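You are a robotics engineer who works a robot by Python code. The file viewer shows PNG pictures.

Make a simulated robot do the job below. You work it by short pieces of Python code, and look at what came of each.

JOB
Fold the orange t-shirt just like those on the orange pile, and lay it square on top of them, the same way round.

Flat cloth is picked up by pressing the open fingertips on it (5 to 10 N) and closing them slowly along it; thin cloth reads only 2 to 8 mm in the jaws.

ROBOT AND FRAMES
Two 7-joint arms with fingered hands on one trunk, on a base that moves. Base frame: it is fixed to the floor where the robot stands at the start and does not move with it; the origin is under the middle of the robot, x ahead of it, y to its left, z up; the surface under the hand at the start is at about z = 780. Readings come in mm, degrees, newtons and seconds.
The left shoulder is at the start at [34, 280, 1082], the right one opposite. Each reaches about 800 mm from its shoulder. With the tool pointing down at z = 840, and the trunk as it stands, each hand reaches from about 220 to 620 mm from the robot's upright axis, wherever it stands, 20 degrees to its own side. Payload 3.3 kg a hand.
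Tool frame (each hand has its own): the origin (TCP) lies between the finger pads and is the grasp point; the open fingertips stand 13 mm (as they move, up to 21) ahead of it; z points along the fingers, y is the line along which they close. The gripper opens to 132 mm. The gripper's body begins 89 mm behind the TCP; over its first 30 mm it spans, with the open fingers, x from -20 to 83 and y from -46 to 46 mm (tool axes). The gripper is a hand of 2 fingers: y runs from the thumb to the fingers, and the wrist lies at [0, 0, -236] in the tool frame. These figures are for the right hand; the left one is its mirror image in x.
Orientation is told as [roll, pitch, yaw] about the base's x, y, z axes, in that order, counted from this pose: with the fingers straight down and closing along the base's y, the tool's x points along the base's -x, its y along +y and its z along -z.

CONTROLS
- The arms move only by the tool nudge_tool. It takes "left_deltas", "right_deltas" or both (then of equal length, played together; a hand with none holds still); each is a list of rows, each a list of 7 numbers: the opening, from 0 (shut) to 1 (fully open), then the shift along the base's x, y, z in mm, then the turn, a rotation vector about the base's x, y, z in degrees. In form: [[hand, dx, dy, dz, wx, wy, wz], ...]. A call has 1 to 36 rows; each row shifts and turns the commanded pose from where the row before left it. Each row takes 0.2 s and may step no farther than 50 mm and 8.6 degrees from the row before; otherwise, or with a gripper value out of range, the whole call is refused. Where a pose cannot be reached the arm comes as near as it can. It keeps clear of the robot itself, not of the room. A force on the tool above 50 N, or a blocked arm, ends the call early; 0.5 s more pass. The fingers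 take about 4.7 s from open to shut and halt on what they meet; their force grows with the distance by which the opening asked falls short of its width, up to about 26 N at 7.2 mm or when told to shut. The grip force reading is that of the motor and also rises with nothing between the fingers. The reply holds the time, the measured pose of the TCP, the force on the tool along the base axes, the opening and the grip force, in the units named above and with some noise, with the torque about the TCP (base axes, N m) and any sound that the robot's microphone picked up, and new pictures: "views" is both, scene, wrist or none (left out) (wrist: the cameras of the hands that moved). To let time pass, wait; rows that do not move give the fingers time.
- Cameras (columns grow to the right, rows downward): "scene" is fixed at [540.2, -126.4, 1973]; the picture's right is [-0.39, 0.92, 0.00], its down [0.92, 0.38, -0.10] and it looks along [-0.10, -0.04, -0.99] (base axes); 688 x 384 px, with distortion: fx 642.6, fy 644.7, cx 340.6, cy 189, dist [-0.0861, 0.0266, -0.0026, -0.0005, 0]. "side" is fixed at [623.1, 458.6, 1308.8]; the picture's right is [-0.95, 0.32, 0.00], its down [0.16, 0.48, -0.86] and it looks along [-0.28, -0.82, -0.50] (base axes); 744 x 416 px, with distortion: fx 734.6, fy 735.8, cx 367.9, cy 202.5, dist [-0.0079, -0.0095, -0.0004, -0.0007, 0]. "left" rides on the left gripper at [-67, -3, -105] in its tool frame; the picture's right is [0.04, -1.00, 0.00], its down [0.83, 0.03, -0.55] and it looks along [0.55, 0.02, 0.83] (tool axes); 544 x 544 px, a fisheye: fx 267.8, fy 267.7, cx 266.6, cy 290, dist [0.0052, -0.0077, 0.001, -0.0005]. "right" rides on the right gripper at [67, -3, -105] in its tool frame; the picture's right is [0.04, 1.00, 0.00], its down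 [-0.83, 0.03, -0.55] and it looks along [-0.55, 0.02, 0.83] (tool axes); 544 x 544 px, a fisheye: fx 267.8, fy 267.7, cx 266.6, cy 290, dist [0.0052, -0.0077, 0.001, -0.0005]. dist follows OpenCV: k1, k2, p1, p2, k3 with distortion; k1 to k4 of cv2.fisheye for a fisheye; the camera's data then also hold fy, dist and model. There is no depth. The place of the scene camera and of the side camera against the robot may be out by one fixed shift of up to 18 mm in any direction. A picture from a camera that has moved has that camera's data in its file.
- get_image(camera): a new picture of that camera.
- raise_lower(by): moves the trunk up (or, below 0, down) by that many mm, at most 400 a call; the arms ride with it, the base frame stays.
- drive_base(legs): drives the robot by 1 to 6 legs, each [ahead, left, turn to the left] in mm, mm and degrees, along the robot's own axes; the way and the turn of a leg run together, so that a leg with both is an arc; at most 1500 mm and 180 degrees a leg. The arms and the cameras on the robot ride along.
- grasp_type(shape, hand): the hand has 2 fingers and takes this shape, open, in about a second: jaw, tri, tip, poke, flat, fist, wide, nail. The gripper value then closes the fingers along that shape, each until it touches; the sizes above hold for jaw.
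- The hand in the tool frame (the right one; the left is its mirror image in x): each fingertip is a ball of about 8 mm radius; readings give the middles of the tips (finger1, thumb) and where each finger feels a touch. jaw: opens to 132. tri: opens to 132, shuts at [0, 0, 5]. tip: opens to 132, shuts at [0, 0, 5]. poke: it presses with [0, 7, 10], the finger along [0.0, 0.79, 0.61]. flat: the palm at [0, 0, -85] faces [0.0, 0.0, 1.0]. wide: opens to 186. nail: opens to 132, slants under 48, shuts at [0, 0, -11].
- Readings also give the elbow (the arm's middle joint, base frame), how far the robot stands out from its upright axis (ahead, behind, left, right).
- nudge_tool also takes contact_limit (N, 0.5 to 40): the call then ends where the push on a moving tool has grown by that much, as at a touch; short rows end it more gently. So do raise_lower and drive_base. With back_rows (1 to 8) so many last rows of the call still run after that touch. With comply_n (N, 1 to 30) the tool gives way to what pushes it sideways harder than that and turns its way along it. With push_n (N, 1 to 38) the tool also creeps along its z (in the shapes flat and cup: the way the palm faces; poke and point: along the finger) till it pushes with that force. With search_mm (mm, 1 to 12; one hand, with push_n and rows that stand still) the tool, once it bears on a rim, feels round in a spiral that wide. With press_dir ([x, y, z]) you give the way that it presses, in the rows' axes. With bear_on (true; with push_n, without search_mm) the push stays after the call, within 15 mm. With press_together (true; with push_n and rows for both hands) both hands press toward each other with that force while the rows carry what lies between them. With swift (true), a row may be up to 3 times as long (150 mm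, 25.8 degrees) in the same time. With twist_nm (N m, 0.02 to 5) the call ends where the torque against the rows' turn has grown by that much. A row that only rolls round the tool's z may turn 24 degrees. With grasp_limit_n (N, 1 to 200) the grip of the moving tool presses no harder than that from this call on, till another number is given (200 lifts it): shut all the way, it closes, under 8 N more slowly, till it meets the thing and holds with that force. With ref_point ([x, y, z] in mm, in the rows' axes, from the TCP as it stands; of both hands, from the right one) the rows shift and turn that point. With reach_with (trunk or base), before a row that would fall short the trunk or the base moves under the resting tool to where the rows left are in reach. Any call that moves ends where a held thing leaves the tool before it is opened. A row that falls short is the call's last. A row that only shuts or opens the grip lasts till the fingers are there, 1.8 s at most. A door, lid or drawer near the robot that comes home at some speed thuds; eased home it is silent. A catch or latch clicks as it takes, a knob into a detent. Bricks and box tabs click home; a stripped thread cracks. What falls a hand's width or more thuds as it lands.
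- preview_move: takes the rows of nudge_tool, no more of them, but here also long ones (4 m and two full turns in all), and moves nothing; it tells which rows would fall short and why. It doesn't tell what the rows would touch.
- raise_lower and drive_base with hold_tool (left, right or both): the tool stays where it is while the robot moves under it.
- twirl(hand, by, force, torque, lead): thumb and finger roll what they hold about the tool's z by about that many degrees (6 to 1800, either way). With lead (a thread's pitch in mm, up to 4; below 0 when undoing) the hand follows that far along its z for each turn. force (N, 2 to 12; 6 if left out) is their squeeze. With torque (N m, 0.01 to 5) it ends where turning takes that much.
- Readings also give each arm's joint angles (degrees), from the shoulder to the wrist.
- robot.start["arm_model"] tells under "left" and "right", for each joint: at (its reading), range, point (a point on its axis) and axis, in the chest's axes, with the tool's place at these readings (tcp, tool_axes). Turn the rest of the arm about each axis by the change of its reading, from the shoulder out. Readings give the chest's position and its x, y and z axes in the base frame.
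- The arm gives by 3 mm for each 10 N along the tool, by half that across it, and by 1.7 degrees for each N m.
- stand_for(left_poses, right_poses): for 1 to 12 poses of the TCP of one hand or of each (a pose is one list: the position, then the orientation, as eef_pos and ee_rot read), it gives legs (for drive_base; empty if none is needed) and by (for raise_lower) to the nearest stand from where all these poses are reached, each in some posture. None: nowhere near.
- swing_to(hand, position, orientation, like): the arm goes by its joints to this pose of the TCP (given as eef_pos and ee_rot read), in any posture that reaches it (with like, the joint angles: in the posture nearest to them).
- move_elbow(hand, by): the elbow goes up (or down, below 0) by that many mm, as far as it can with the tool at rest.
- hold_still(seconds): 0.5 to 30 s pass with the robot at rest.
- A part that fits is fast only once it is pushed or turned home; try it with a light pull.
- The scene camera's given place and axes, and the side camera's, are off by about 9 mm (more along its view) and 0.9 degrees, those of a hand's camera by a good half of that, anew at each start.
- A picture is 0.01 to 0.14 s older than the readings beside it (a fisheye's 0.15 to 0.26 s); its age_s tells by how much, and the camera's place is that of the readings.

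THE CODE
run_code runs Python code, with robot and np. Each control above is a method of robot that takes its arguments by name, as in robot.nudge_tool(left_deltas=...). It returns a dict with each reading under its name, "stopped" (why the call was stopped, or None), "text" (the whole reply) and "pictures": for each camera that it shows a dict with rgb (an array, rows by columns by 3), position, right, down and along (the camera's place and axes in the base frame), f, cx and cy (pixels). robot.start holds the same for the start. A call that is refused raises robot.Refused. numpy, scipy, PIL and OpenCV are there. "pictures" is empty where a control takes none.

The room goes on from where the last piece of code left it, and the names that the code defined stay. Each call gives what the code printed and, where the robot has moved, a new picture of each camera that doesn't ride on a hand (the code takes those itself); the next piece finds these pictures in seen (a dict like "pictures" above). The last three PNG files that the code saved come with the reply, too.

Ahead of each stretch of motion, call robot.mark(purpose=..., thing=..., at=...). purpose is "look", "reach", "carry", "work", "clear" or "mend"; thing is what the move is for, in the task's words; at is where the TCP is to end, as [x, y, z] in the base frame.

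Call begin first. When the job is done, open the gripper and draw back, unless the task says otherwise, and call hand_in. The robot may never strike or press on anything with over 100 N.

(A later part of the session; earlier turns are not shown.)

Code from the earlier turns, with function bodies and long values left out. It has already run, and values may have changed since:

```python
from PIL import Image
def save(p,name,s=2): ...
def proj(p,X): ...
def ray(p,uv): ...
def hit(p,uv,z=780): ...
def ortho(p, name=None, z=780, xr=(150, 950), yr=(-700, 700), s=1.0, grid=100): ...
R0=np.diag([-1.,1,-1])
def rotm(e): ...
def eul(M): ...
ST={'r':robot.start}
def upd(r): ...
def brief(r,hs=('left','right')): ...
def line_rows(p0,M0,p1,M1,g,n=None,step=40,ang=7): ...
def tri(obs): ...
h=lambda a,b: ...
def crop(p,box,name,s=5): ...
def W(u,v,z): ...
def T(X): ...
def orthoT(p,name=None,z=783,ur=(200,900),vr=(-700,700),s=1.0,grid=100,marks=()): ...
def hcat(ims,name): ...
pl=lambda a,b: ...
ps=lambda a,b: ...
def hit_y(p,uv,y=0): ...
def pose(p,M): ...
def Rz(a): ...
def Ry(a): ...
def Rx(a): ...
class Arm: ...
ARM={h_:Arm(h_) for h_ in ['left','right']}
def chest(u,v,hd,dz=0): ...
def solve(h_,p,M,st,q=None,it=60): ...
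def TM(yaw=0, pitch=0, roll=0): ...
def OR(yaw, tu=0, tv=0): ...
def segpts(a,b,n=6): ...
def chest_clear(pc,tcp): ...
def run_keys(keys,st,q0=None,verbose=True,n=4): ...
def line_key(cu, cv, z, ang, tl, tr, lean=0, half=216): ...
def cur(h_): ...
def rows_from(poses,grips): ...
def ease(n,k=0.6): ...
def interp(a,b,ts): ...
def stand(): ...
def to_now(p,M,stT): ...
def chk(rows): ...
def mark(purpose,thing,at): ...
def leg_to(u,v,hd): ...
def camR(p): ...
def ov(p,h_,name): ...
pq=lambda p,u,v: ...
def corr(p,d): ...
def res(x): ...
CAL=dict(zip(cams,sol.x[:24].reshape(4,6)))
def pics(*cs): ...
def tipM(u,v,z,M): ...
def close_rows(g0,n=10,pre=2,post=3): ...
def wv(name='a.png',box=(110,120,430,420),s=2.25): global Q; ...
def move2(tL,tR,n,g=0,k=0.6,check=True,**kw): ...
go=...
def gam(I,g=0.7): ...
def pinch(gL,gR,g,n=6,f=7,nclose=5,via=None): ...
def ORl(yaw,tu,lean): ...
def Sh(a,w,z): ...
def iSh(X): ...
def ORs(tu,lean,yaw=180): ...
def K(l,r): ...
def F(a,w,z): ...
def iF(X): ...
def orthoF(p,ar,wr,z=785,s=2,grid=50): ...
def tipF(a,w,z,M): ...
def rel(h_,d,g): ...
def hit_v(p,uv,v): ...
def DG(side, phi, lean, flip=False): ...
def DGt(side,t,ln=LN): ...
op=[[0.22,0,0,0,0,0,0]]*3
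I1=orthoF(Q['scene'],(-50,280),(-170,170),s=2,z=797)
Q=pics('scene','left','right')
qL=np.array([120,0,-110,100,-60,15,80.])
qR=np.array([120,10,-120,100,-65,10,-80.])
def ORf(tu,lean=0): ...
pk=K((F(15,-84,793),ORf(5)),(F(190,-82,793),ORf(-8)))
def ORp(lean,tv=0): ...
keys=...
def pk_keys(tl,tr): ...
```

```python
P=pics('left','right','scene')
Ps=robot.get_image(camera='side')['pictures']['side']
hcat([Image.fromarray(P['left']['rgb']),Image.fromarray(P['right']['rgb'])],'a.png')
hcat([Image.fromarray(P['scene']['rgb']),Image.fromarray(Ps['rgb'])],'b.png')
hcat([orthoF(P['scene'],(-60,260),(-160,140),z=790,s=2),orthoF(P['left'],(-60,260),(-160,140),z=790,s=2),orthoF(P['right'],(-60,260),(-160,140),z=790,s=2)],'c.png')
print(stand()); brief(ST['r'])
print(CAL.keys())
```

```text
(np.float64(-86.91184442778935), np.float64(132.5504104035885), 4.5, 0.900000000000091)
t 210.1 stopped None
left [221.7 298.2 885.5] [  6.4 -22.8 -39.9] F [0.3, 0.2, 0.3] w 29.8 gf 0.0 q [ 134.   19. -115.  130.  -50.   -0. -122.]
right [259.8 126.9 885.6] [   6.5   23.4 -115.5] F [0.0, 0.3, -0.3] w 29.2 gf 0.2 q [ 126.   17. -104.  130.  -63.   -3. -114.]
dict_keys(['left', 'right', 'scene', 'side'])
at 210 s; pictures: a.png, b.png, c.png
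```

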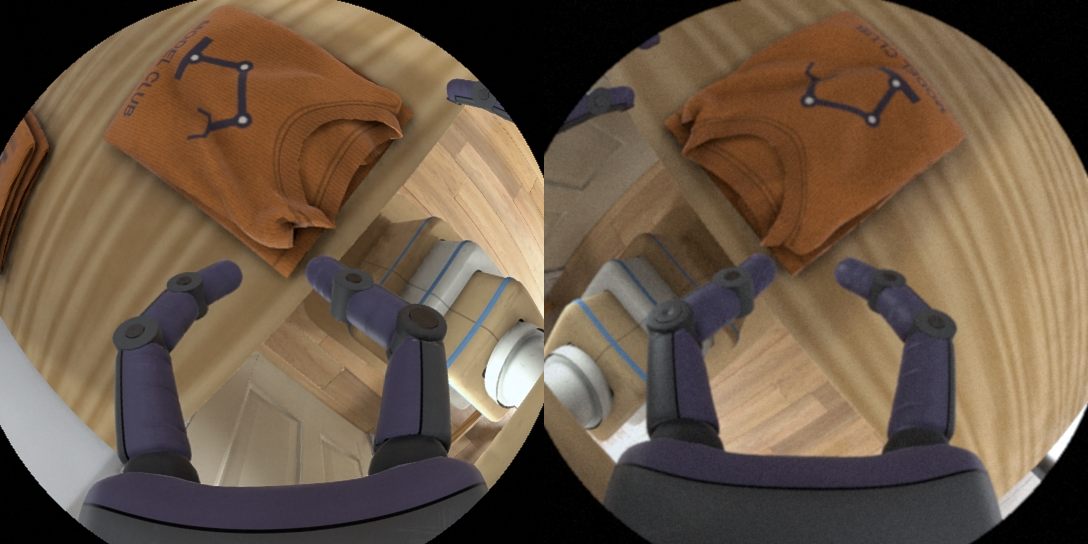

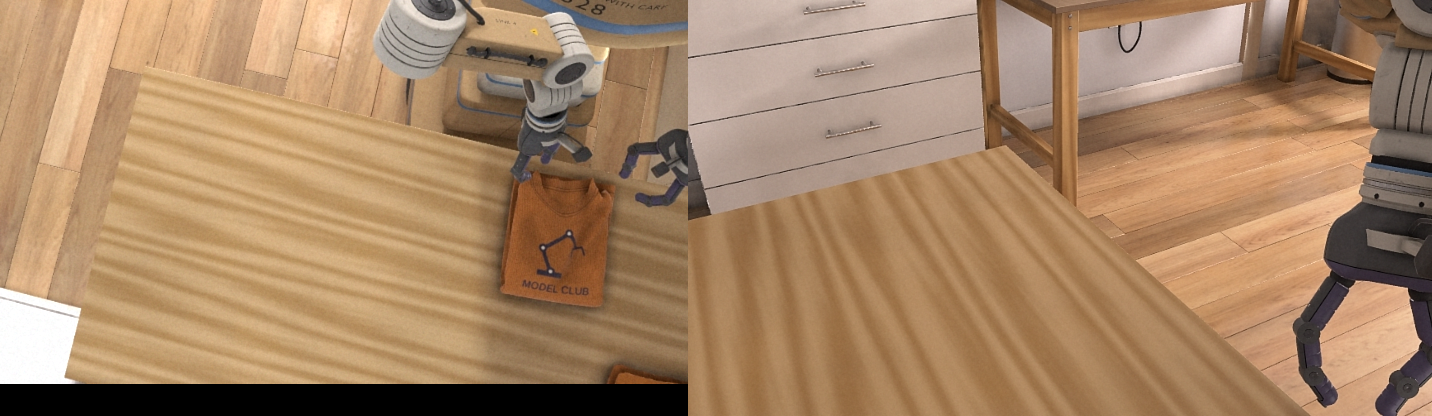

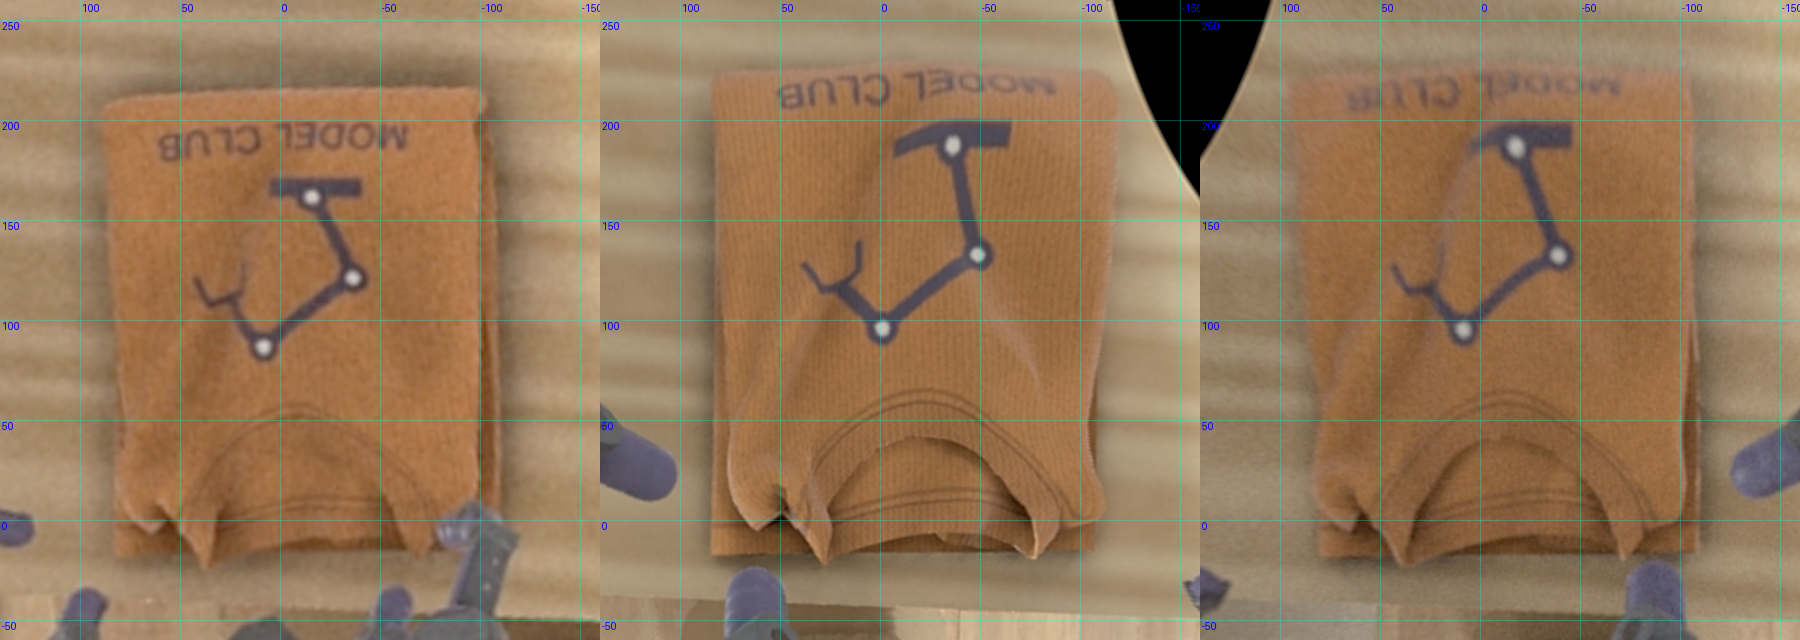

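```python
gL=tipF(15,-84,800,ORf(5,4)); gR=tipF(190,-82,800,ORf(-8,4))
upL=(F(15,-40,900),ORf(5,15)); upR=(F(190,-40,900),ORf(-8,15))
hL=(F(15,10,985),ORf(5,15)); hR=(F(190,10,985),ORf(-8,15))
q0={'left':np.array([134,19,-115,130,-50,0,100.]),'right':np.array([126,17,-104,130,-63,-3,-64.])}
for st in [(-87,133,4.5),(0,60,15),(60,-20,25),(70,-40,30),(40,20,20)]:
    print(st)
    run_keys([K(gL,gR),K(upL,upR),K(hL,hR)],st+(0,),q0)
```

```text
(-87, 133, 4.5)
   0 l [105. -21. -99.  66. -82.   9.  86.] err 20 4 mg 2 chest 12 elb [ 193.  304. 1127.]
   0 r [ 108.  -14. -145.   39.  -40.   62. -100.] err 48 8 mg 2 chest 25 elb [ 238.  -37. 1127.]
      arms apart 133.0
   1 l [ 127.  -21. -107.   73.  -82.   32.   86.] err 28 6 mg 2 chest -11 elb [ 158.  302. 1219.]
   1 r [ 114.  -13. -145.   33.  -24.   74.  -88.] err 35 6 mg 2 chest 22 elb [ 233.  -41. 1157.]
      arms apart 140.0
   2 l [ 143.  -21. -116.   70.  -82.   51.   76.] err 13 3 mg 2 chest -32 elb [ 115.  301. 1273.]
   2 r [ 120.  -17. -145.   27.  -11.   84.  -70.] err 49 8 mg 2 chest 10 elb [ 217.  -24. 1180.]
      arms apart 130.0
(0, 60, 15)
   0 l [108. -21. -97.  88. -82.   9.  97.] err 3 1 mg 2 chest 10 elb [ 241.  278. 1142.]
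   0 r [ 110.  -10. -130.   50.  -62.   47. -103.] err 0 0 mg 13 chest 30 elb [ 355.  -61. 1141.]
      arms apart 173.0
   1 l [ 132.  -21. -100.   90.  -82.   32.   93.] err 6 1 mg 2 chest -18 elb [ 198.  267. 1238.]
   1 r [ 120.   -6. -124.   54.  -57.   54.  -97.] err 0 0 mg 17 chest 29 elb [ 349.  -82. 1193.]
      arms apart 175.0
   2 l [ 155.  -14. -112.   95.  -65.   52.   90.] err 0 0 mg 9 chest -7 elb [ 125.  282. 1317.]
   2 r [ 127.  -18. -144.   38.  -24.   80.  -69.] err 0 0 mg 3 chest -1 elb [ 310.  -39. 1212.]
      arms apart 148.0
(60, -20, 25)
   0 l [ 122.  -16. -107.  111.  -62.   13.  104.] err 0 0 mg 7 chest 5 elb [ 240.  254. 1202.]
   0 r [ 113.   -3. -121.   71.  -59.   35.  -80.] err 0 0 mg 20 chest 41 elb [ 446. -107. 1161.]
      arms apart 176.0
   1 l [ 144.  -15. -106.  111.  -62.   34.  100.] err 0 0 mg 8 chest -16 elb [ 181.  233. 1287.]
   1 r [ 122.    1. -115.   73.  -55.   40.  -76.] err 0 0 mg 24 chest 41 elb [ 440. -130. 1208.]
      arms apart 175.0
   2 l [ 155.   -3. -107.  111.  -65.   45.   87.] err 0 0 mg 15 chest 22 elb [ 125.  271. 1330.]
   2 r [ 132.  -15. -130.   50.  -45.   66.  -71.] err 0 0 mg 8 chest -3 elb [ 377.  -76. 1237.]
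      arms apart 175.0
(70, -40, 30)
   0 l [ 122.  -16. -107.  112.  -62.   12.   99.] err 0 0 mg 7 chest 6 elb [ 225.  251. 1202.]
   0 r [ 114.    1. -120.   78.  -58.   32.  -73.] err 0 0 mg 24 chest 49 elb [ 474. -112. 1166.]
      arms apart 176.0
   1 l [ 144.  -15. -106.  111.  -62.   32.   96.] err 0 0 mg 8 chest -15 elb [ 168.  224. 1287.]
   1 r [ 123.    5. -114.   79.  -55.   36.  -70.] err 0 0 mg 28 chest 50 elb [ 468. -136. 1212.]
      arms apart 175.0
   2 l [ 155.   -3. -107.  110.  -65.   44.   81.] err 0 0 mg 15 chest 21 elb [ 111.  256. 1329.]
   2 r [ 132.  -11. -125.   54.  -52.   60.  -72.] err 0 0 mg 12 chest 5 elb [ 403.  -83. 1242.]
      arms apart 175.0
(40, 20, 20)
   0 l [ 122.  -20. -107.  105.  -64.   15.  107.] err 0 0 mg 3 chest -1 elb [ 243.  259. 1197.]
   0 r [ 112.   -4. -123.   67.  -60.   38.  -88.] err 0 0 mg 19 chest 39 elb [ 416.  -95. 1159.]
      arms apart 176.0
   1 l [ 144.  -19. -106.  104.  -62.   37.  103.] err 0 0 mg 4 chest -27 elb [ 184.  241. 1281.]
   1 r [ 122.   -0. -117.   70.  -55.   43.  -84.] err 0 0 mg 23 chest 39 elb [ 408. -118. 1207.]
      arms apart 175.0
   2 l [ 155.   -7. -107.  106.  -66.   48.   91.] err 0 0 mg 15 chest 11 elb [ 135.  283. 1327.]
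   2 r [ 132.  -15. -133.   48.  -42.   70.  -75.] err 0 0 mg 8 chest -4 elb [ 351.  -62. 1234.]
      arms apart 175.0
at 210 s; pictures: none, as the robot has not moved
```

```python
def score(keys,st,q0):
    qs=dict(q0); mgm=99; clm=999; err=0
    for i,k in enumerate(keys):
        for h_ in k:
            q,e1,e2,pts,pc=solve(h_,*k[h_],st,qs[h_],60); qs[h_]=q
            c,C=chest(*st); cl=chest_clear(pc,C.T@(k[h_][0]-c))
            mgm=min(mgm,np.minimum(q-ARM[h_].rng[:,0],ARM[h_].rng[:,1]-q).min()); clm=min(clm,cl); err=max(err,e1+5*e2)
    return mgm,clm,err
res=[]
ks=[K(gL,gR),K(upL,upR),K(hL,hR)]
for hd in [15,25,35]:
    for u in [30,60,90]:
        for v in [-140,-100,-60,-20,20]:
            s_=score(ks,(u,v,hd,0),q0); res.append((u,v,hd)+tuple(np.round(s_)))
res.sort(key=lambda x:-(min(x[3],20)+0.5*min(x[4],30)-x[5]))
for x in res[:15]: print([float(y) for y in x])
```

```text
[90.0, -100.0, 35.0, 7.0, -5.0, 0.0]
[60.0, -100.0, 35.0, 6.0, -4.0, 0.0]
[90.0, -60.0, 35.0, 8.0, -11.0, 0.0]
[90.0, -20.0, 25.0, 7.0, -10.0, 0.0]
[60.0, -20.0, 25.0, 7.0, -16.0, 0.0]
[60.0, -60.0, 35.0, 7.0, -19.0, 0.0]
[90.0, 20.0, 15.0, 5.0, -16.0, 0.0]
[30.0, -20.0, 25.0, 6.0, -22.0, 0.0]
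[60.0, 20.0, 15.0, 2.0, -15.0, 0.0]
[90.0, -60.0, 25.0, 2.0, -16.0, 0.0]
[60.0, -60.0, 25.0, 2.0, -9.0, 5.0]
[60.0, -20.0, 35.0, 2.0, -19.0, 2.0]
[30.0, 20.0, 15.0, 2.0, -18.0, 4.0]
[30.0, -60.0, 35.0, 3.0, -28.0, 0.0]
[90.0, -20.0, 35.0, 2.0, -27.0, 0.0]
at 210 s; pictures: none, as the robot has not moved
```

```python
def pv_stand(st,kL,kR,n=30):
    a={}
    for h_,ks in [('left',kL),('right',kR)]:
        ks=[cur(h_)]+[to_now(p,M,st) for p,M in ks]
        a[h_+'_deltas']=rows_from(ks,0.38)
    return robot.preview_move(**a)['text']
def ORy(yaw,tu=0,lean=0): return Rz(9.6+2.8)@Rx(lean)@Ry(-tu)@Rz(yaw)@R0
mL1=(F(40,0,890),ORy(30,8)); mL2=(F(25,-50,880),ORy(105,5))
mR1=(F(160,-100,885),ORy(215,0)); mR2=(F(180,-90,875),ORy(200,-5))
for st in [(60,-20,25),(70,-40,30),(80,-60,30),(80,-20,25)]:
    print(st,pv_stand(st,[mL1,mL2,(F(15,-84,850),ORf(5,4)),gL,upL,hL],[mR1,mR2,(F(190,-82,850),ORf(-8,4)),gR,upR,hR]))
```

```text
(60, -20, 25) left hand would fall short: row 5 (row 5: the arm would meet the robot's body; short by 51.0 mm and 6.0 degrees; another posture of the arm reaches the last pose; with reach_with the robot looks for a place from which the rows are in reach)
right hand would fall short: row 6 (row 6: the arm would meet the robot's body; short by 23.0 mm and 0.0 degrees; another posture of the arm reaches the last pose; with reach_with the robot looks for a place from which the rows are in reach)
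left fingertips at the last pose, as now bent (base frame): [[160.0, 260.0, 974.0], [166.0, 305.0, 986.0]]
right fingertips at the last pose, as now bent (base frame): [[332.0, 235.0, 974.0], [338.0, 279.0, 986.0]]
(70, -40, 30) left hand would fall short: row 5 (row 5: the arm would meet the robot's body; short by 41.0 mm and 5.0 degrees; another posture of the arm reaches the last pose; with reach_with the robot looks for a place from which the rows are in reach)
left fingertips at the last pose, as now bent (base frame): [[168.0, 258.0, 974.0], [178.0, 302.0, 986.0]]
right fingertips at the last pose, as now bent (base frame): [[337.0, 218.0, 974.0], [346.0, 262.0, 986.0]]
(80, -60, 30) right hand would fall short: row 6 (row 6: the arm would meet the robot's body; short by 21.0 mm and 0.0 degrees; another posture of the arm reaches the last pose; with reach_with the robot looks for a place from which the rows are in reach)
left fingertips at the last pose, as now bent (base frame): [[163.0, 280.0, 974.0], [174.0, 324.0, 986.0]]
right fingertips at the last pose, as now bent (base frame): [[332.0, 240.0, 974.0], [342.0, 284.0, 986.0]]
(80, -20, 25) left hand would fall short: row 5 (row 5: the arm would meet the robot's body; short by 39.0 mm and 4.0 degrees; another posture of the arm reaches the last pose; with reach_with the robot looks for a place from which the rows are in reach)
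left fingertips at the last pose, as now bent (base frame): [[140.0, 264.0, 974.0], [147.0, 309.0, 986.0]]
right fingertips at the last pose, as now bent (base frame): [[312.0, 239.0, 974.0], [318.0, 283.0, 986.0]]
at 210 s; pictures: scene, side
```

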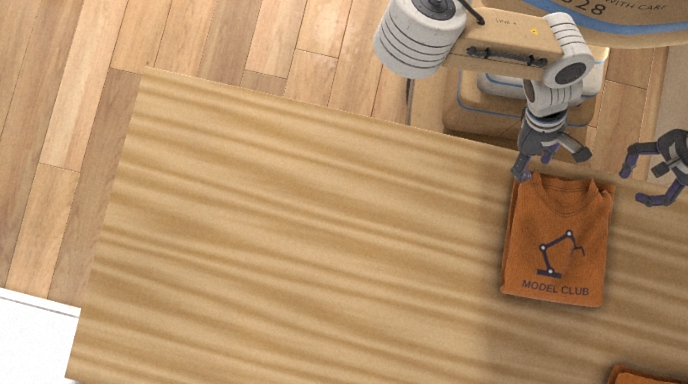

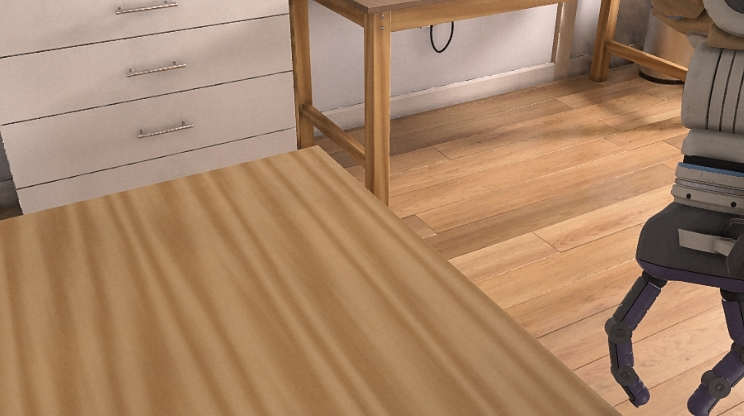

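```python
def pair(c_a,c_w,z,th,lean,tl,tr,d=175):
    # centre in F, packet turned by th (deg, negative = clockwise)
    Rr=Rz(th); ax=Rr@(F(1,0,0)-F(0,0,0)); c=F(c_a,c_w,z)
    return (c-ax*d/2,Rr@ORf(tl,lean)),(c+ax*d/2,Rr@ORf(tr,lean))
for st in [(70,-40,30),(75,-55,30),(60,-40,25)]:
    seq=[pair(102.5,-78,835,0,8,5,-8),pair(110,-62,900,0,10,5,-8),pair(125,-50,965,-10,12,3,-8),pair(150,-20,995,-45,22,0,-10),pair(190,10,1000,-92.8,35,-8,-15)]
    print(st,pv_stand(st,[mL1,mL2,(F(15,-84,850),ORf(5,4)),gL]+[s_[0] for s_ in seq],[mR1,mR2,(F(190,-82,850),ORf(-8,4)),gR]+[s_[1] for s_ in seq]))
print(np.round(ORp(35,8)-seq[-1][0][1],2))
print(np.round(ORp(35,-8)-seq[-1][0][1],2))
```

```text
(70, -40, 30) left hand would fall short: row 5, 6 (row 5: the arm would meet the robot's body; short by 9.0 mm and 1.0 degrees; another posture of the arm reaches the last pose; with reach_with the robot looks for a place from which the rows are in reach)
left fingertips at the last pose, as now bent (base frame): [[351.0, 328.0, 983.0], [388.0, 318.0, 1010.0]]
right fingertips at the last pose, as now bent (base frame): [[303.0, 160.0, 983.0], [339.0, 150.0, 1009.0]]
(75, -55, 30) every row is in reach
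left fingertips at the last pose, as now bent (base frame): [[350.0, 344.0, 983.0], [387.0, 333.0, 1010.0]]
right fingertips at the last pose, as now bent (base frame): [[302.0, 176.0, 983.0], [338.0, 166.0, 1009.0]]
(60, -40, 25) every row is in reach
left fingertips at the last pose, as now bent (base frame): [[341.0, 365.0, 983.0], [378.0, 358.0, 1010.0]]
right fingertips at the last pose, as now bent (base frame): [[307.0, 194.0, 983.0], [344.0, 187.0, 1009.0]]
[[-0.  0.  0.]
 [-0.  0. -0.]
 [ 0.  0.  0.]]
[[-0.16  0.    0.05]
 [-0.03  0.   -0.27]
 [ 0.23  0.    0.  ]]
at 210 s; pictures: scene, side
```

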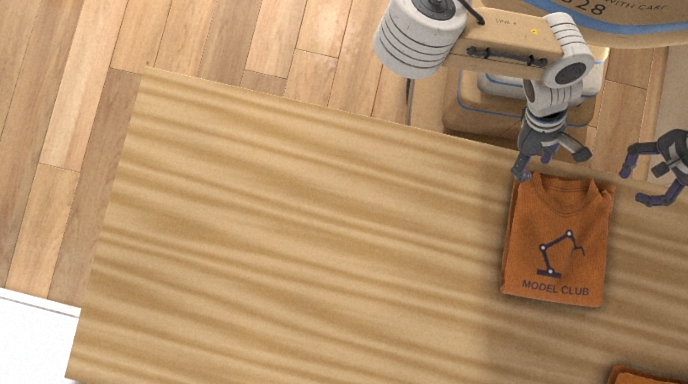

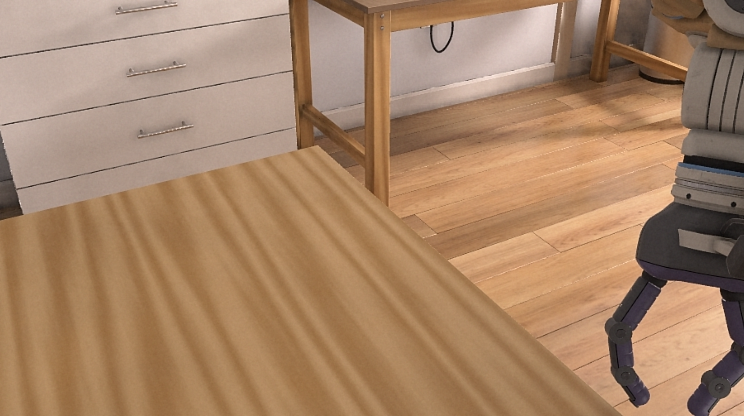

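```python
st=(62,-45,26)
gL=tipF(20,-83,800,ORf(2,4)); gR=tipF(188,-79,800,ORf(-10,4))
mark('reach','orange t-shirt',gL[0])
lg=leg_to(*st); print(lg)
r=upd(robot.drive_base(legs=[lg])); brief(r); print(stand())
print(iF(cur('left')[0]),iF(cur('right')[0]))
```

```text
[97.53821580181652, -211.7067601130839, 21.5]
t 211.9 stopped None
left [302.4 263.5 885.6] [  6.5 -22.9 -17.8] F [0.0, 0.2, 0.5] w 29.8 gf 0.1 q [ 134.   19. -115.  130.  -50.   -0. -122.]
right [402.3 118.5 886.2] [  6.6  23.4 -93.3] F [0.0, 0.8, 0.2] w 29.2 gf 0.0 q [ 126.   17. -103.  130.  -63.   -3. -114.]
(np.float64(60.876688105175674), np.float64(-41.22970828595764), 26.799999999999997, 0.900000000000091)
[ 63.37207912  24.31240095 885.6       ] [ 129.80501728 -138.75713859  886.2       ]
at 212 s; pictures: scene, side
```

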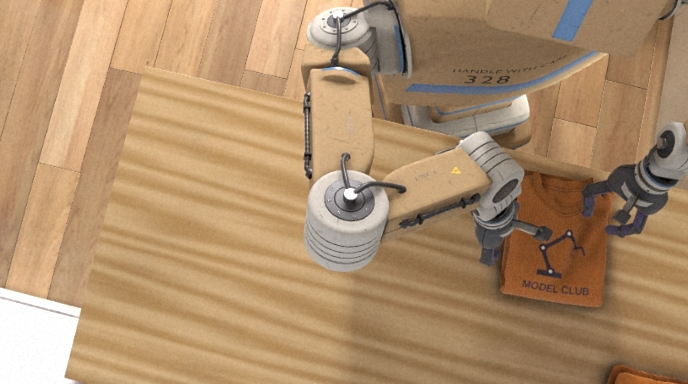

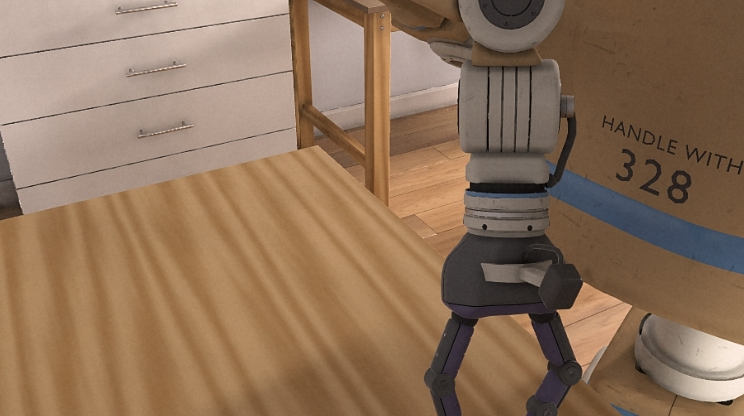

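```python
hvL=tipF(20,-83,835,ORf(2,4)); hvR=tipF(188,-79,835,ORf(-10,4))
mL1=(F(52,-5,885),ORy(40,8)); mL2=(F(34,-50,872),ORy(110,4))
mR1=(F(150,-120,882),ORy(230,-3,8)); mR2=(F(172,-98,868),ORy(205,-7,5))
r=go([mL1,mL2,hvL],[mR1,mR2,hvR],30,g=0.35,s=[0,0.33,0.66,1],k=0.3,dry=True)
```

```text
['max step 6.5 mm 8.3 deg', 'max step 4.2 mm 3.5 deg'] every row is in reach
left fingertips at the last pose, as now bent (base frame): [[289.0, 127.0, 834.0], [279.0, 173.0, 837.0]]
right fingertips at the last pose, as now bent (base frame): [[452.0, 167.0, 833.0], [443.0, 212.0, 836.0]]
at 212 s; pictures: scene, side
```

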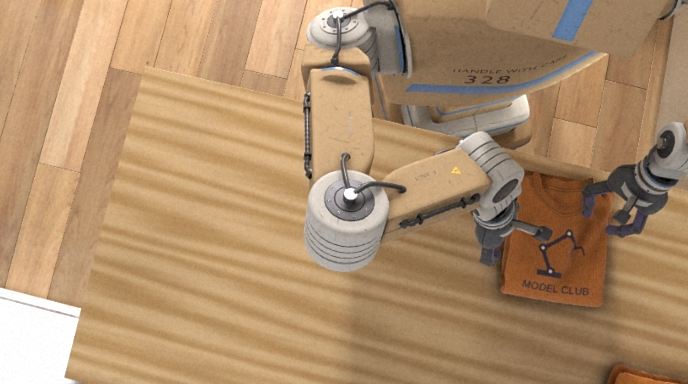

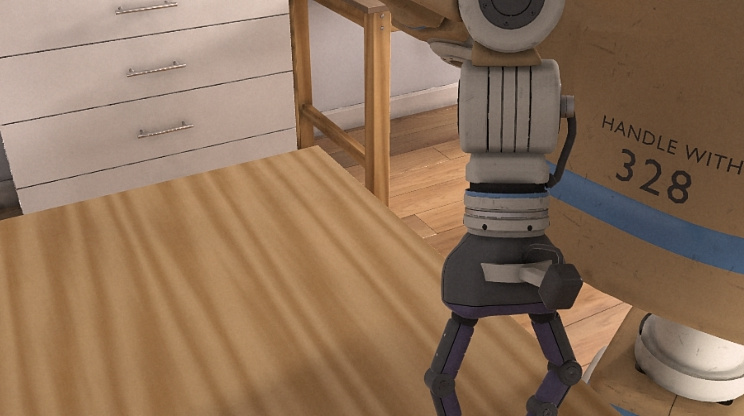

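```python
r=go([mL1,mL2,hvL],[mR1,mR2,hvR],30,g=0.35,s=[0,0.33,0.66,1],k=0.3)
P=pics('left','right','scene')
hcat([Image.fromarray(P['left']['rgb']),Image.fromarray(P['right']['rgb'])],'a.png')
hcat([orthoF(P['left'],(-50,250),(-150,50),z=786,s=3,grid=25),orthoF(P['right'],(-50,250),(-150,50),z=786,s=3,grid=25)],'b.png')
print(iF(cur('left')[0]),iF(cur('right')[0]))
```

```text
t 218.3 stopped None
left [284.2 148.3 840.2] [  -4.2    1.9 -167.8] F [0.1, -0.1, 0.2] w 45.4 gf 0.2 q [ 123.  -12. -102.  107.  -69.   20.   95.]
right [448.6 189.5 838.9] [  -4.2  -10.1 -166.9] F [0.0, 0.0, 0.2] w 45.9 gf 0.0 q [ 112.   -5. -113.   61.  -72.   38.  -89.]
[ 20.85913396 -84.29206256 840.2       ] [190.271152   -79.35565248 838.9       ]
at 218 s; pictures: scene, side, a.png, b.png
```

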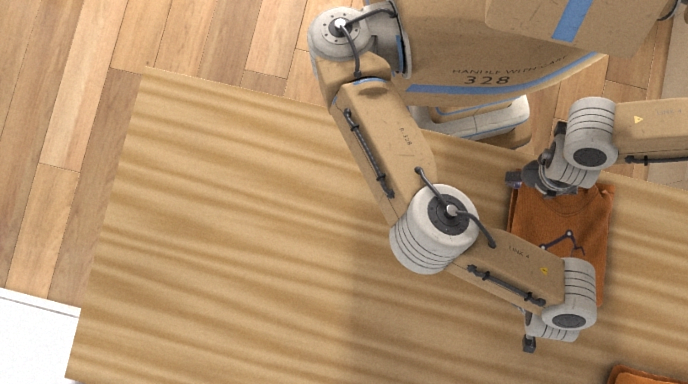

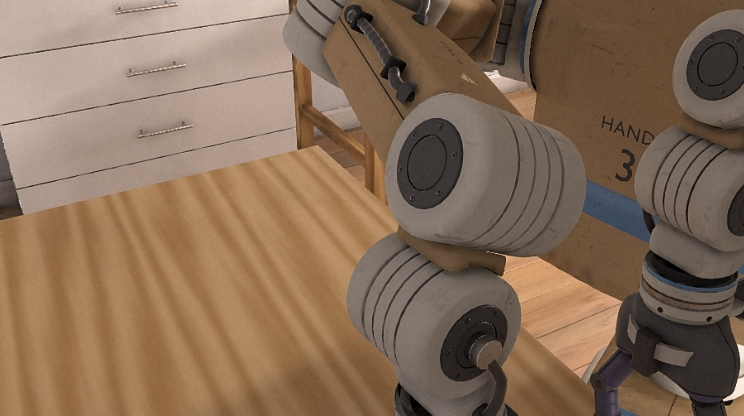

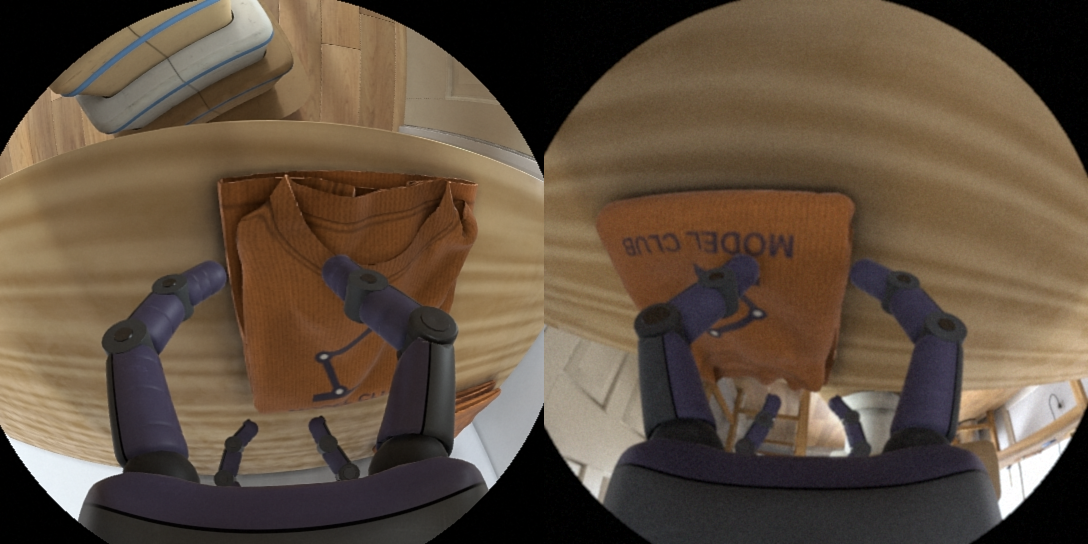

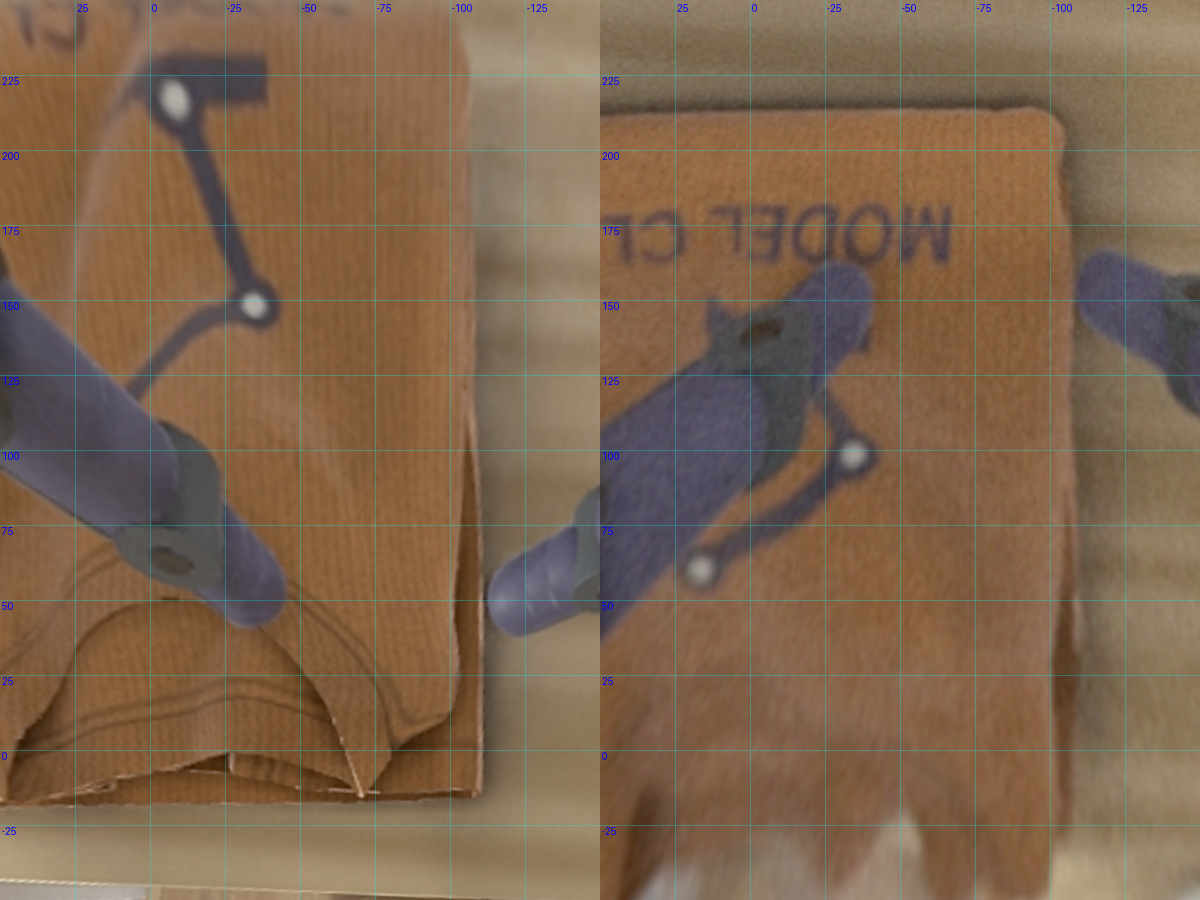

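```python
gL=tipF(24,-83.5,802,ORf(2,5)); gR=tipF(188,-79,806,ORf(-10,6))
mark('reach','orange t-shirt',gL[0])
r=go([gL],[gR],4,g=0.35,k=0.8)
rows=[[0.35,0,0,0,0,0,0]]*7
r=upd(robot.nudge_tool(left_deltas=rows,right_deltas=rows,push_n=8,press_dir=[0,0,-1])); brief(r)
print(r['text'][:1500])
def tips(h_):
    p,M=cur(h_); return [np.round(iF(p+M@np.array(t)),1) for t in ST['r'][h_+'_fingertips']]
print(tips('left'),tips('right'))
wv('a.png',box=(100,100,440,420),s=2.2)
```

```text
t 219.5 stopped None
left [286.4 149.6 806.4] [  -4.9    2.1 -167.8] F [-0.1, 0.1, 0.4] w 45.4 gf 0.0 q [ 118.  -14. -106.  106.  -68.   15.   95.]
right [447.2 188.5 810.8] [  -5.9   -9.9 -166.6] F [0.3, -0.2, 0.1] w 45.9 gf 0.1 q [ 108.   -2. -111.   65.  -69.   32.  -86.]
t 221.5 stopped None
left [287.  149.4 796.4] [  -5.     2.2 -167.9] F [0.2, 0.0, 6.7] w 46.1 gf 0.1 q [ 117.  -15. -107.  105.  -68.   14.   95.]
right [447.3 188.5 797.8] [  -6.1   -9.9 -166.5] F [-0.1, 0.4, 4.5] w 47.3 gf 0.1 q [ 107.   -2. -112.   65.  -68.   30.  -86.]
time: 221.5
left_eef_pos: [287.0, 149.4, 796.4]
left_ee_rot: [-5.0, 2.2, -167.9]
left_wrist_force: [0.2, 0.0, 6.7]
left_mean force: [0.43, -0.09, 2.62]
left_torque: [0.09, 0.02, -0.04]
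left_grip_width: 46.1
left_grasp_force: 0.1
left_shape: jaw
left_fingertips: [[-0.3, 30.1, 4.4], [-0.6, -32.3, 4.9]]
left_touch: [[-4.5, 29.7, 14.1], -]
left_joint angles: [117.1, -14.9, -106.9, 105.2, -67.5, 13.8, 95.0]
left_elbow: [191.0, 285.0, 1183.0]
right_eef_pos: [447.3, 188.5, 797.8]
right_ee_rot: [-6.1, -9.9, -166.5]
right_wrist_force: [-0.1, 0.4, 4.5]
right_mean force: [-0.16, -0.02, 1.83]
right_torque: [0.02, -0.04, 0.04]
right_grip_width: 47.3
right_grasp_force: 0.1
right_shape: jaw
right_fingertips: [[0.1, 30.0, 5.4], [0.8, -31.6, 4.8]]
right_touch: [[5.3, 29.3, 13.9], -]
right_joint angles: [106.6, -1.5, -111.9, 65.2, -67.8, 30.2, -86.4]
right_elbow: [468.0, -39.0, 1136.0]
left joints allow a turn about the tool's z of: [0.0, -80.0]
right joints allow a turn about the tool's z of: [270.0, -110.0]
trunk travel left (down, up): [-365.0, 396.0]
robot x, y, heading: [66.4, -30.3, 36.4]
stands out: [540.0, 300.0, 340.0, 340.0]
chest position: [79.4, -20.6, 1083.1]
chest axes: [[0.802, 0.5929, -0.0722], [-0.5944, 0.8042, 0.0004], [0.0583, 0.0426, 0.9974]]
[array([  23.6, -113.4,  789.4]), array([ 23.5, -51.2, 794.3])] [array([ 188. , -109.3,  789.4]), array([188.7, -48.1, 796.3])]
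at 222 s; pictures: scene, side, a.png
```

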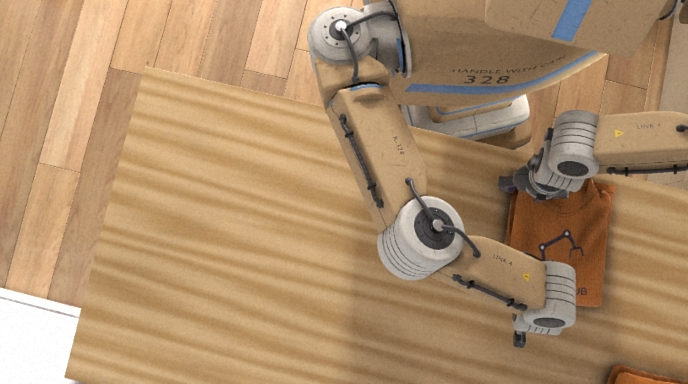

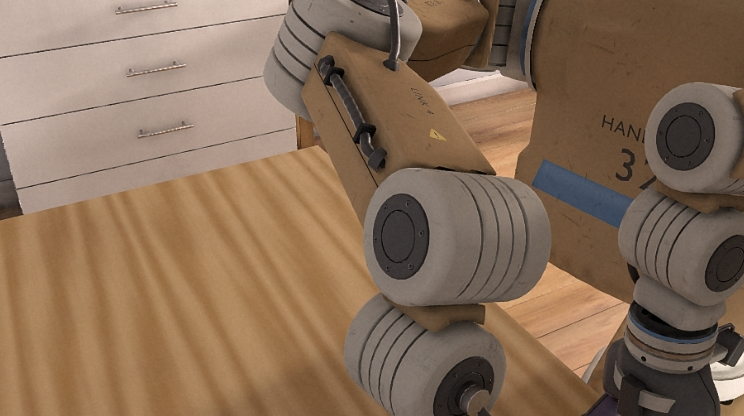

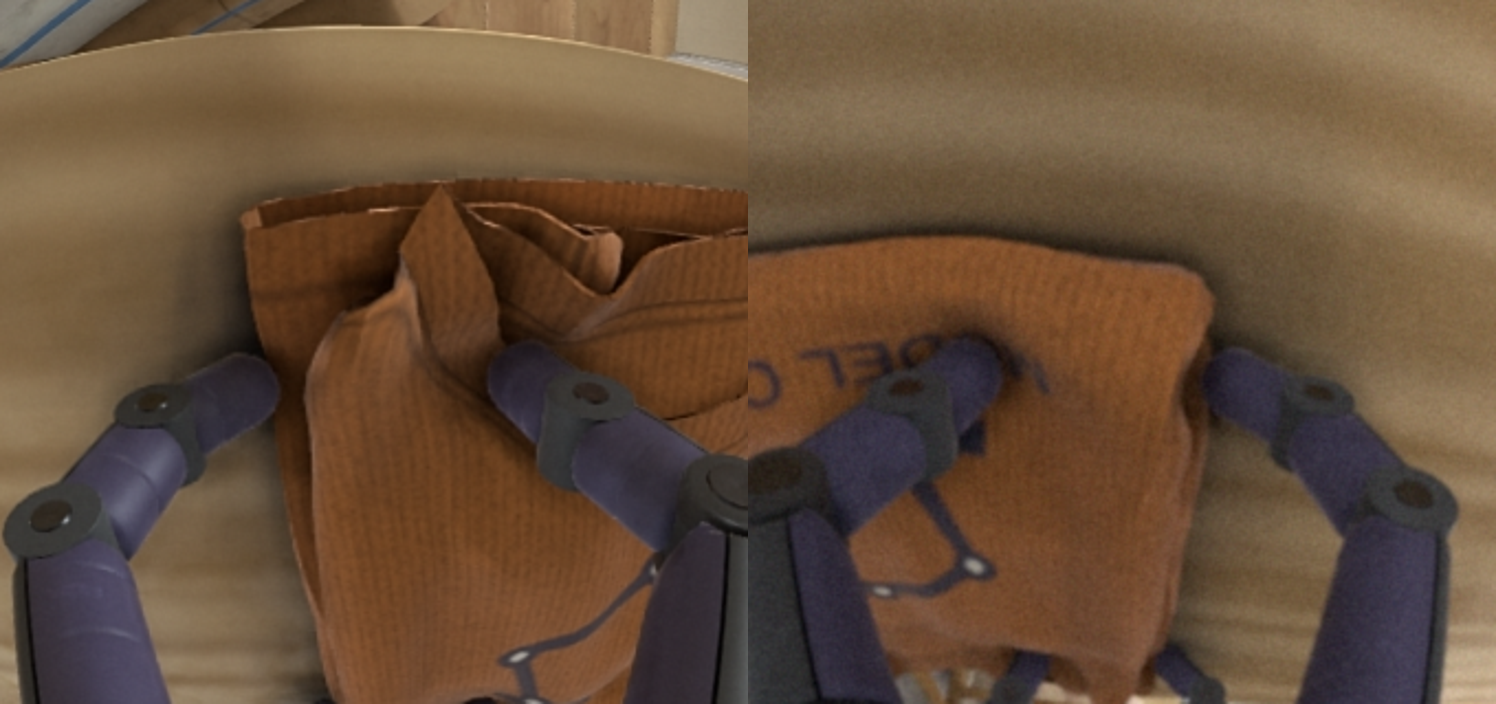

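```python
ax=F(1,0,0)-F(0,0,0)
def close_lean(g0,l0,l1,n=10,pre=2,post=4):
    gs=np.linspace(g0,0,n+1); d0=g0*132/2+8
    ls=[min(l1,np.degrees(np.arcsin(d0*np.sin(np.radians(l0))/(g*132/2+8)))) for g in gs]
    rows=[[g0,0,0,0,0,0,0]]*pre
    for i in range(1,n+1): rows.append([float(gs[i]),0,0,0]+[float(x) for x in ax*(ls[i]-ls[i-1])])
    return rows+[[0,0,0,0,0,0,0]]*post
mark('work','orange t-shirt',cur('left')[0])
r=upd(robot.nudge_tool(left_deltas=close_lean(0.35,5,11),right_deltas=close_lean(0.35,6,12),push_n=8,press_dir=[0,0,-1])); brief(r)
print(tips('left'),tips('right'),r.get('left_touch'),r.get('right_touch'))
wv('a.png',box=(100,100,440,420),s=2.2)
```

```text
t 224.1 stopped stopped in row 8 (right hand): the arm was blocked; the commanded pose is now the measured one
left [283.9 149.5 797.2] [  -6.9    2.  -167.4] F [0.2, 0.3, 2.0] w 16.2 gf 11.3 q [ 118.  -17. -107.  105.  -69.   15.   96.]
right [446.7 189.2 797.1] [  -8.9   -9.9 -165.8] F [-2.2, -1.1, 5.3] w 15.0 gf 12.5 q [ 106.    2. -110.   70.  -66.   27.  -85.]
[array([ 21.2, -90.3, 793.9]), array([ 20.6, -68. , 796.7])] [array([188. , -87.9, 792.5]), array([188. , -65.5, 795.4])] None None
at 225 s; hardest press of base, trunk or arm so far: 74 N; pictures: scene, side, a.png
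```

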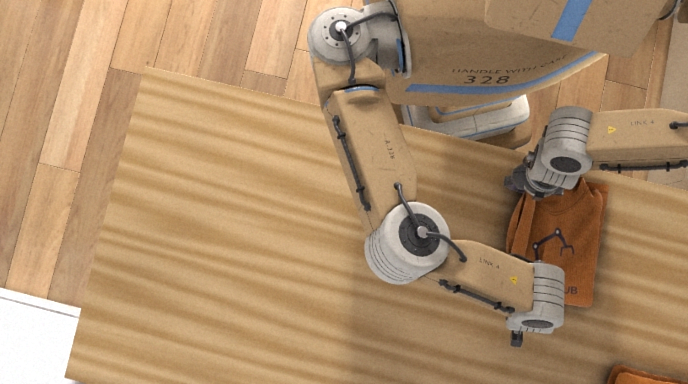

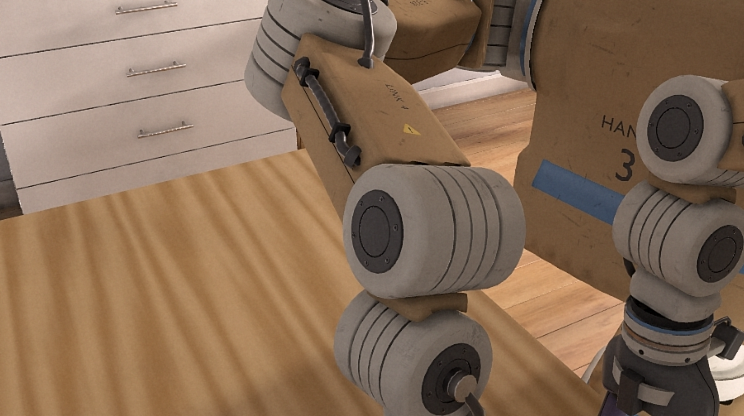

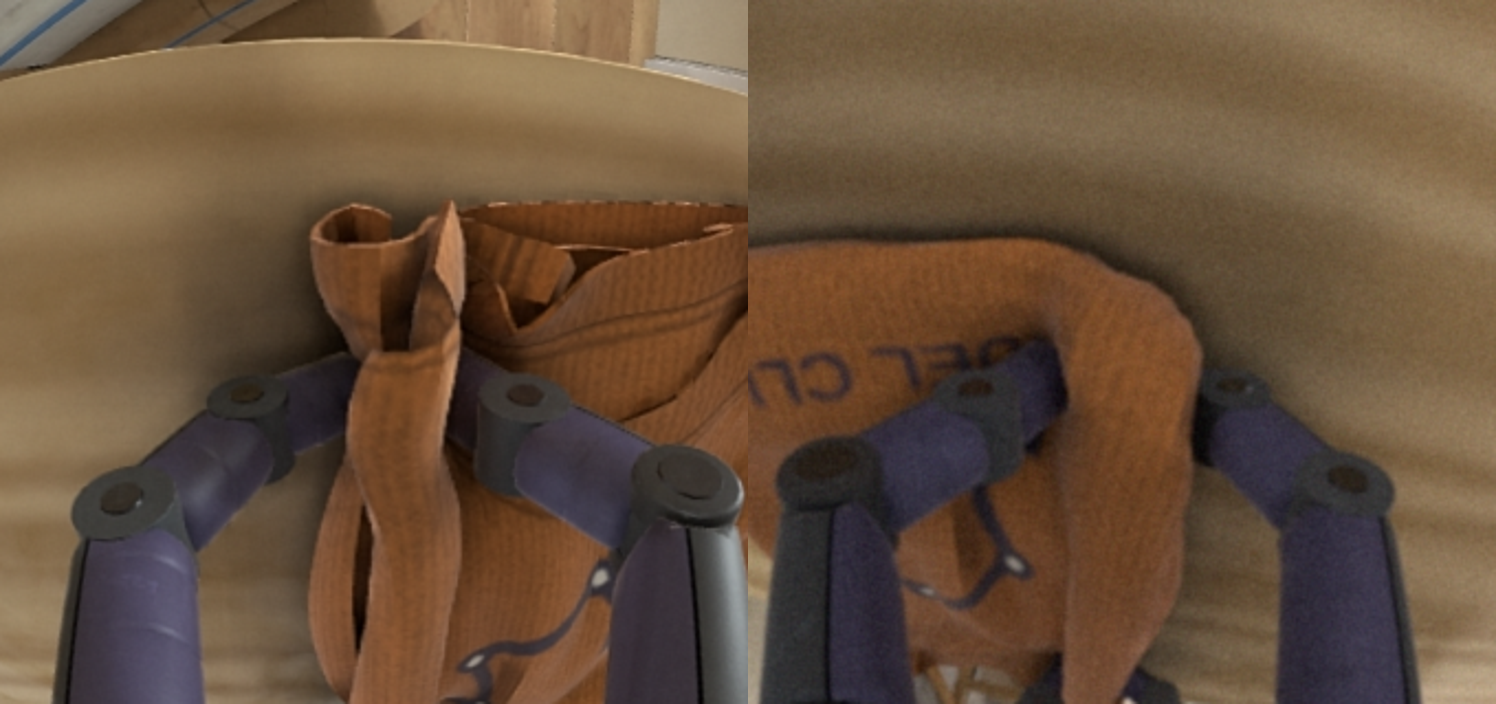

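```python
print(r['text'])
print(stand())
P=pics('left','right','scene')
hcat([Image.fromarray(P['left']['rgb']),Image.fromarray(P['right']['rgb'])],'a.png')
Image.fromarray(P['scene']['rgb']).crop((280,0,688,384)).resize((1224,1152),Image.BICUBIC).save('b.png')
```

```text
time: 224.1
left_eef_pos: [283.9, 149.5, 797.2]
left_ee_rot: [-6.9, 2.0, -167.4]
left_wrist_force: [0.2, 0.3, 2.0]
left_torque: [0.06, -0.14, -0.02]
left_grip_width: 16.2
left_grasp_force: 11.3
left_shape: jaw
left_fingertips: [[0.2, 7.6, 2.4], [-0.2, -14.9, 2.3]]
left_joint angles: [117.6, -16.6, -106.7, 104.6, -69.1, 14.8, 96.2]
left_elbow: [193.0, 276.0, 1184.0]
right_eef_pos: [446.7, 189.2, 797.1]
right_ee_rot: [-8.9, -9.9, -165.8]
right_wrist_force: [-2.2, -1.1, 5.3]
right_torque: [0.12, 0.03, 0.02]
right_grip_width: 15.0
right_grasp_force: 12.5
right_shape: jaw
right_fingertips: [[0.2, 9.3, 3.2], [0.4, -13.3, 3.8]]
right_joint angles: [105.8, 2.1, -109.7, 69.6, -65.9, 27.1, -85.4]
right_elbow: [480.0, -52.0, 1133.0]
left joints allow a turn about the tool's z of: [0.0, -80.0]
right joints allow a turn about the tool's z of: [270.0, -110.0]
the left upper arm leant on something, up to 74 N
trunk travel left (down, up): [-365.0, 396.0]
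robot x, y, heading: [66.4, -30.3, 36.4]
stands out: [540.0, 300.0, 340.0, 340.0]
chest position: [79.5, -20.5, 1082.9]
chest axes: [[0.802, 0.5929, -0.0725], [-0.5944, 0.8042, 0.0004], [0.0585, 0.0427, 0.9974]]
hardest press of base, trunk or arm so far: 74 N
stops so far: 1
stopped in row 8 (right hand): the arm was blocked; the commanded pose is now the measured one
(np.float64(60.417043835983634), np.float64(-40.94912470518549), 26.799999999999997, 0.900000000000091)
at 225 s; hardest press of base, trunk or arm so far: 74 N; pictures: a.png, b.png
```

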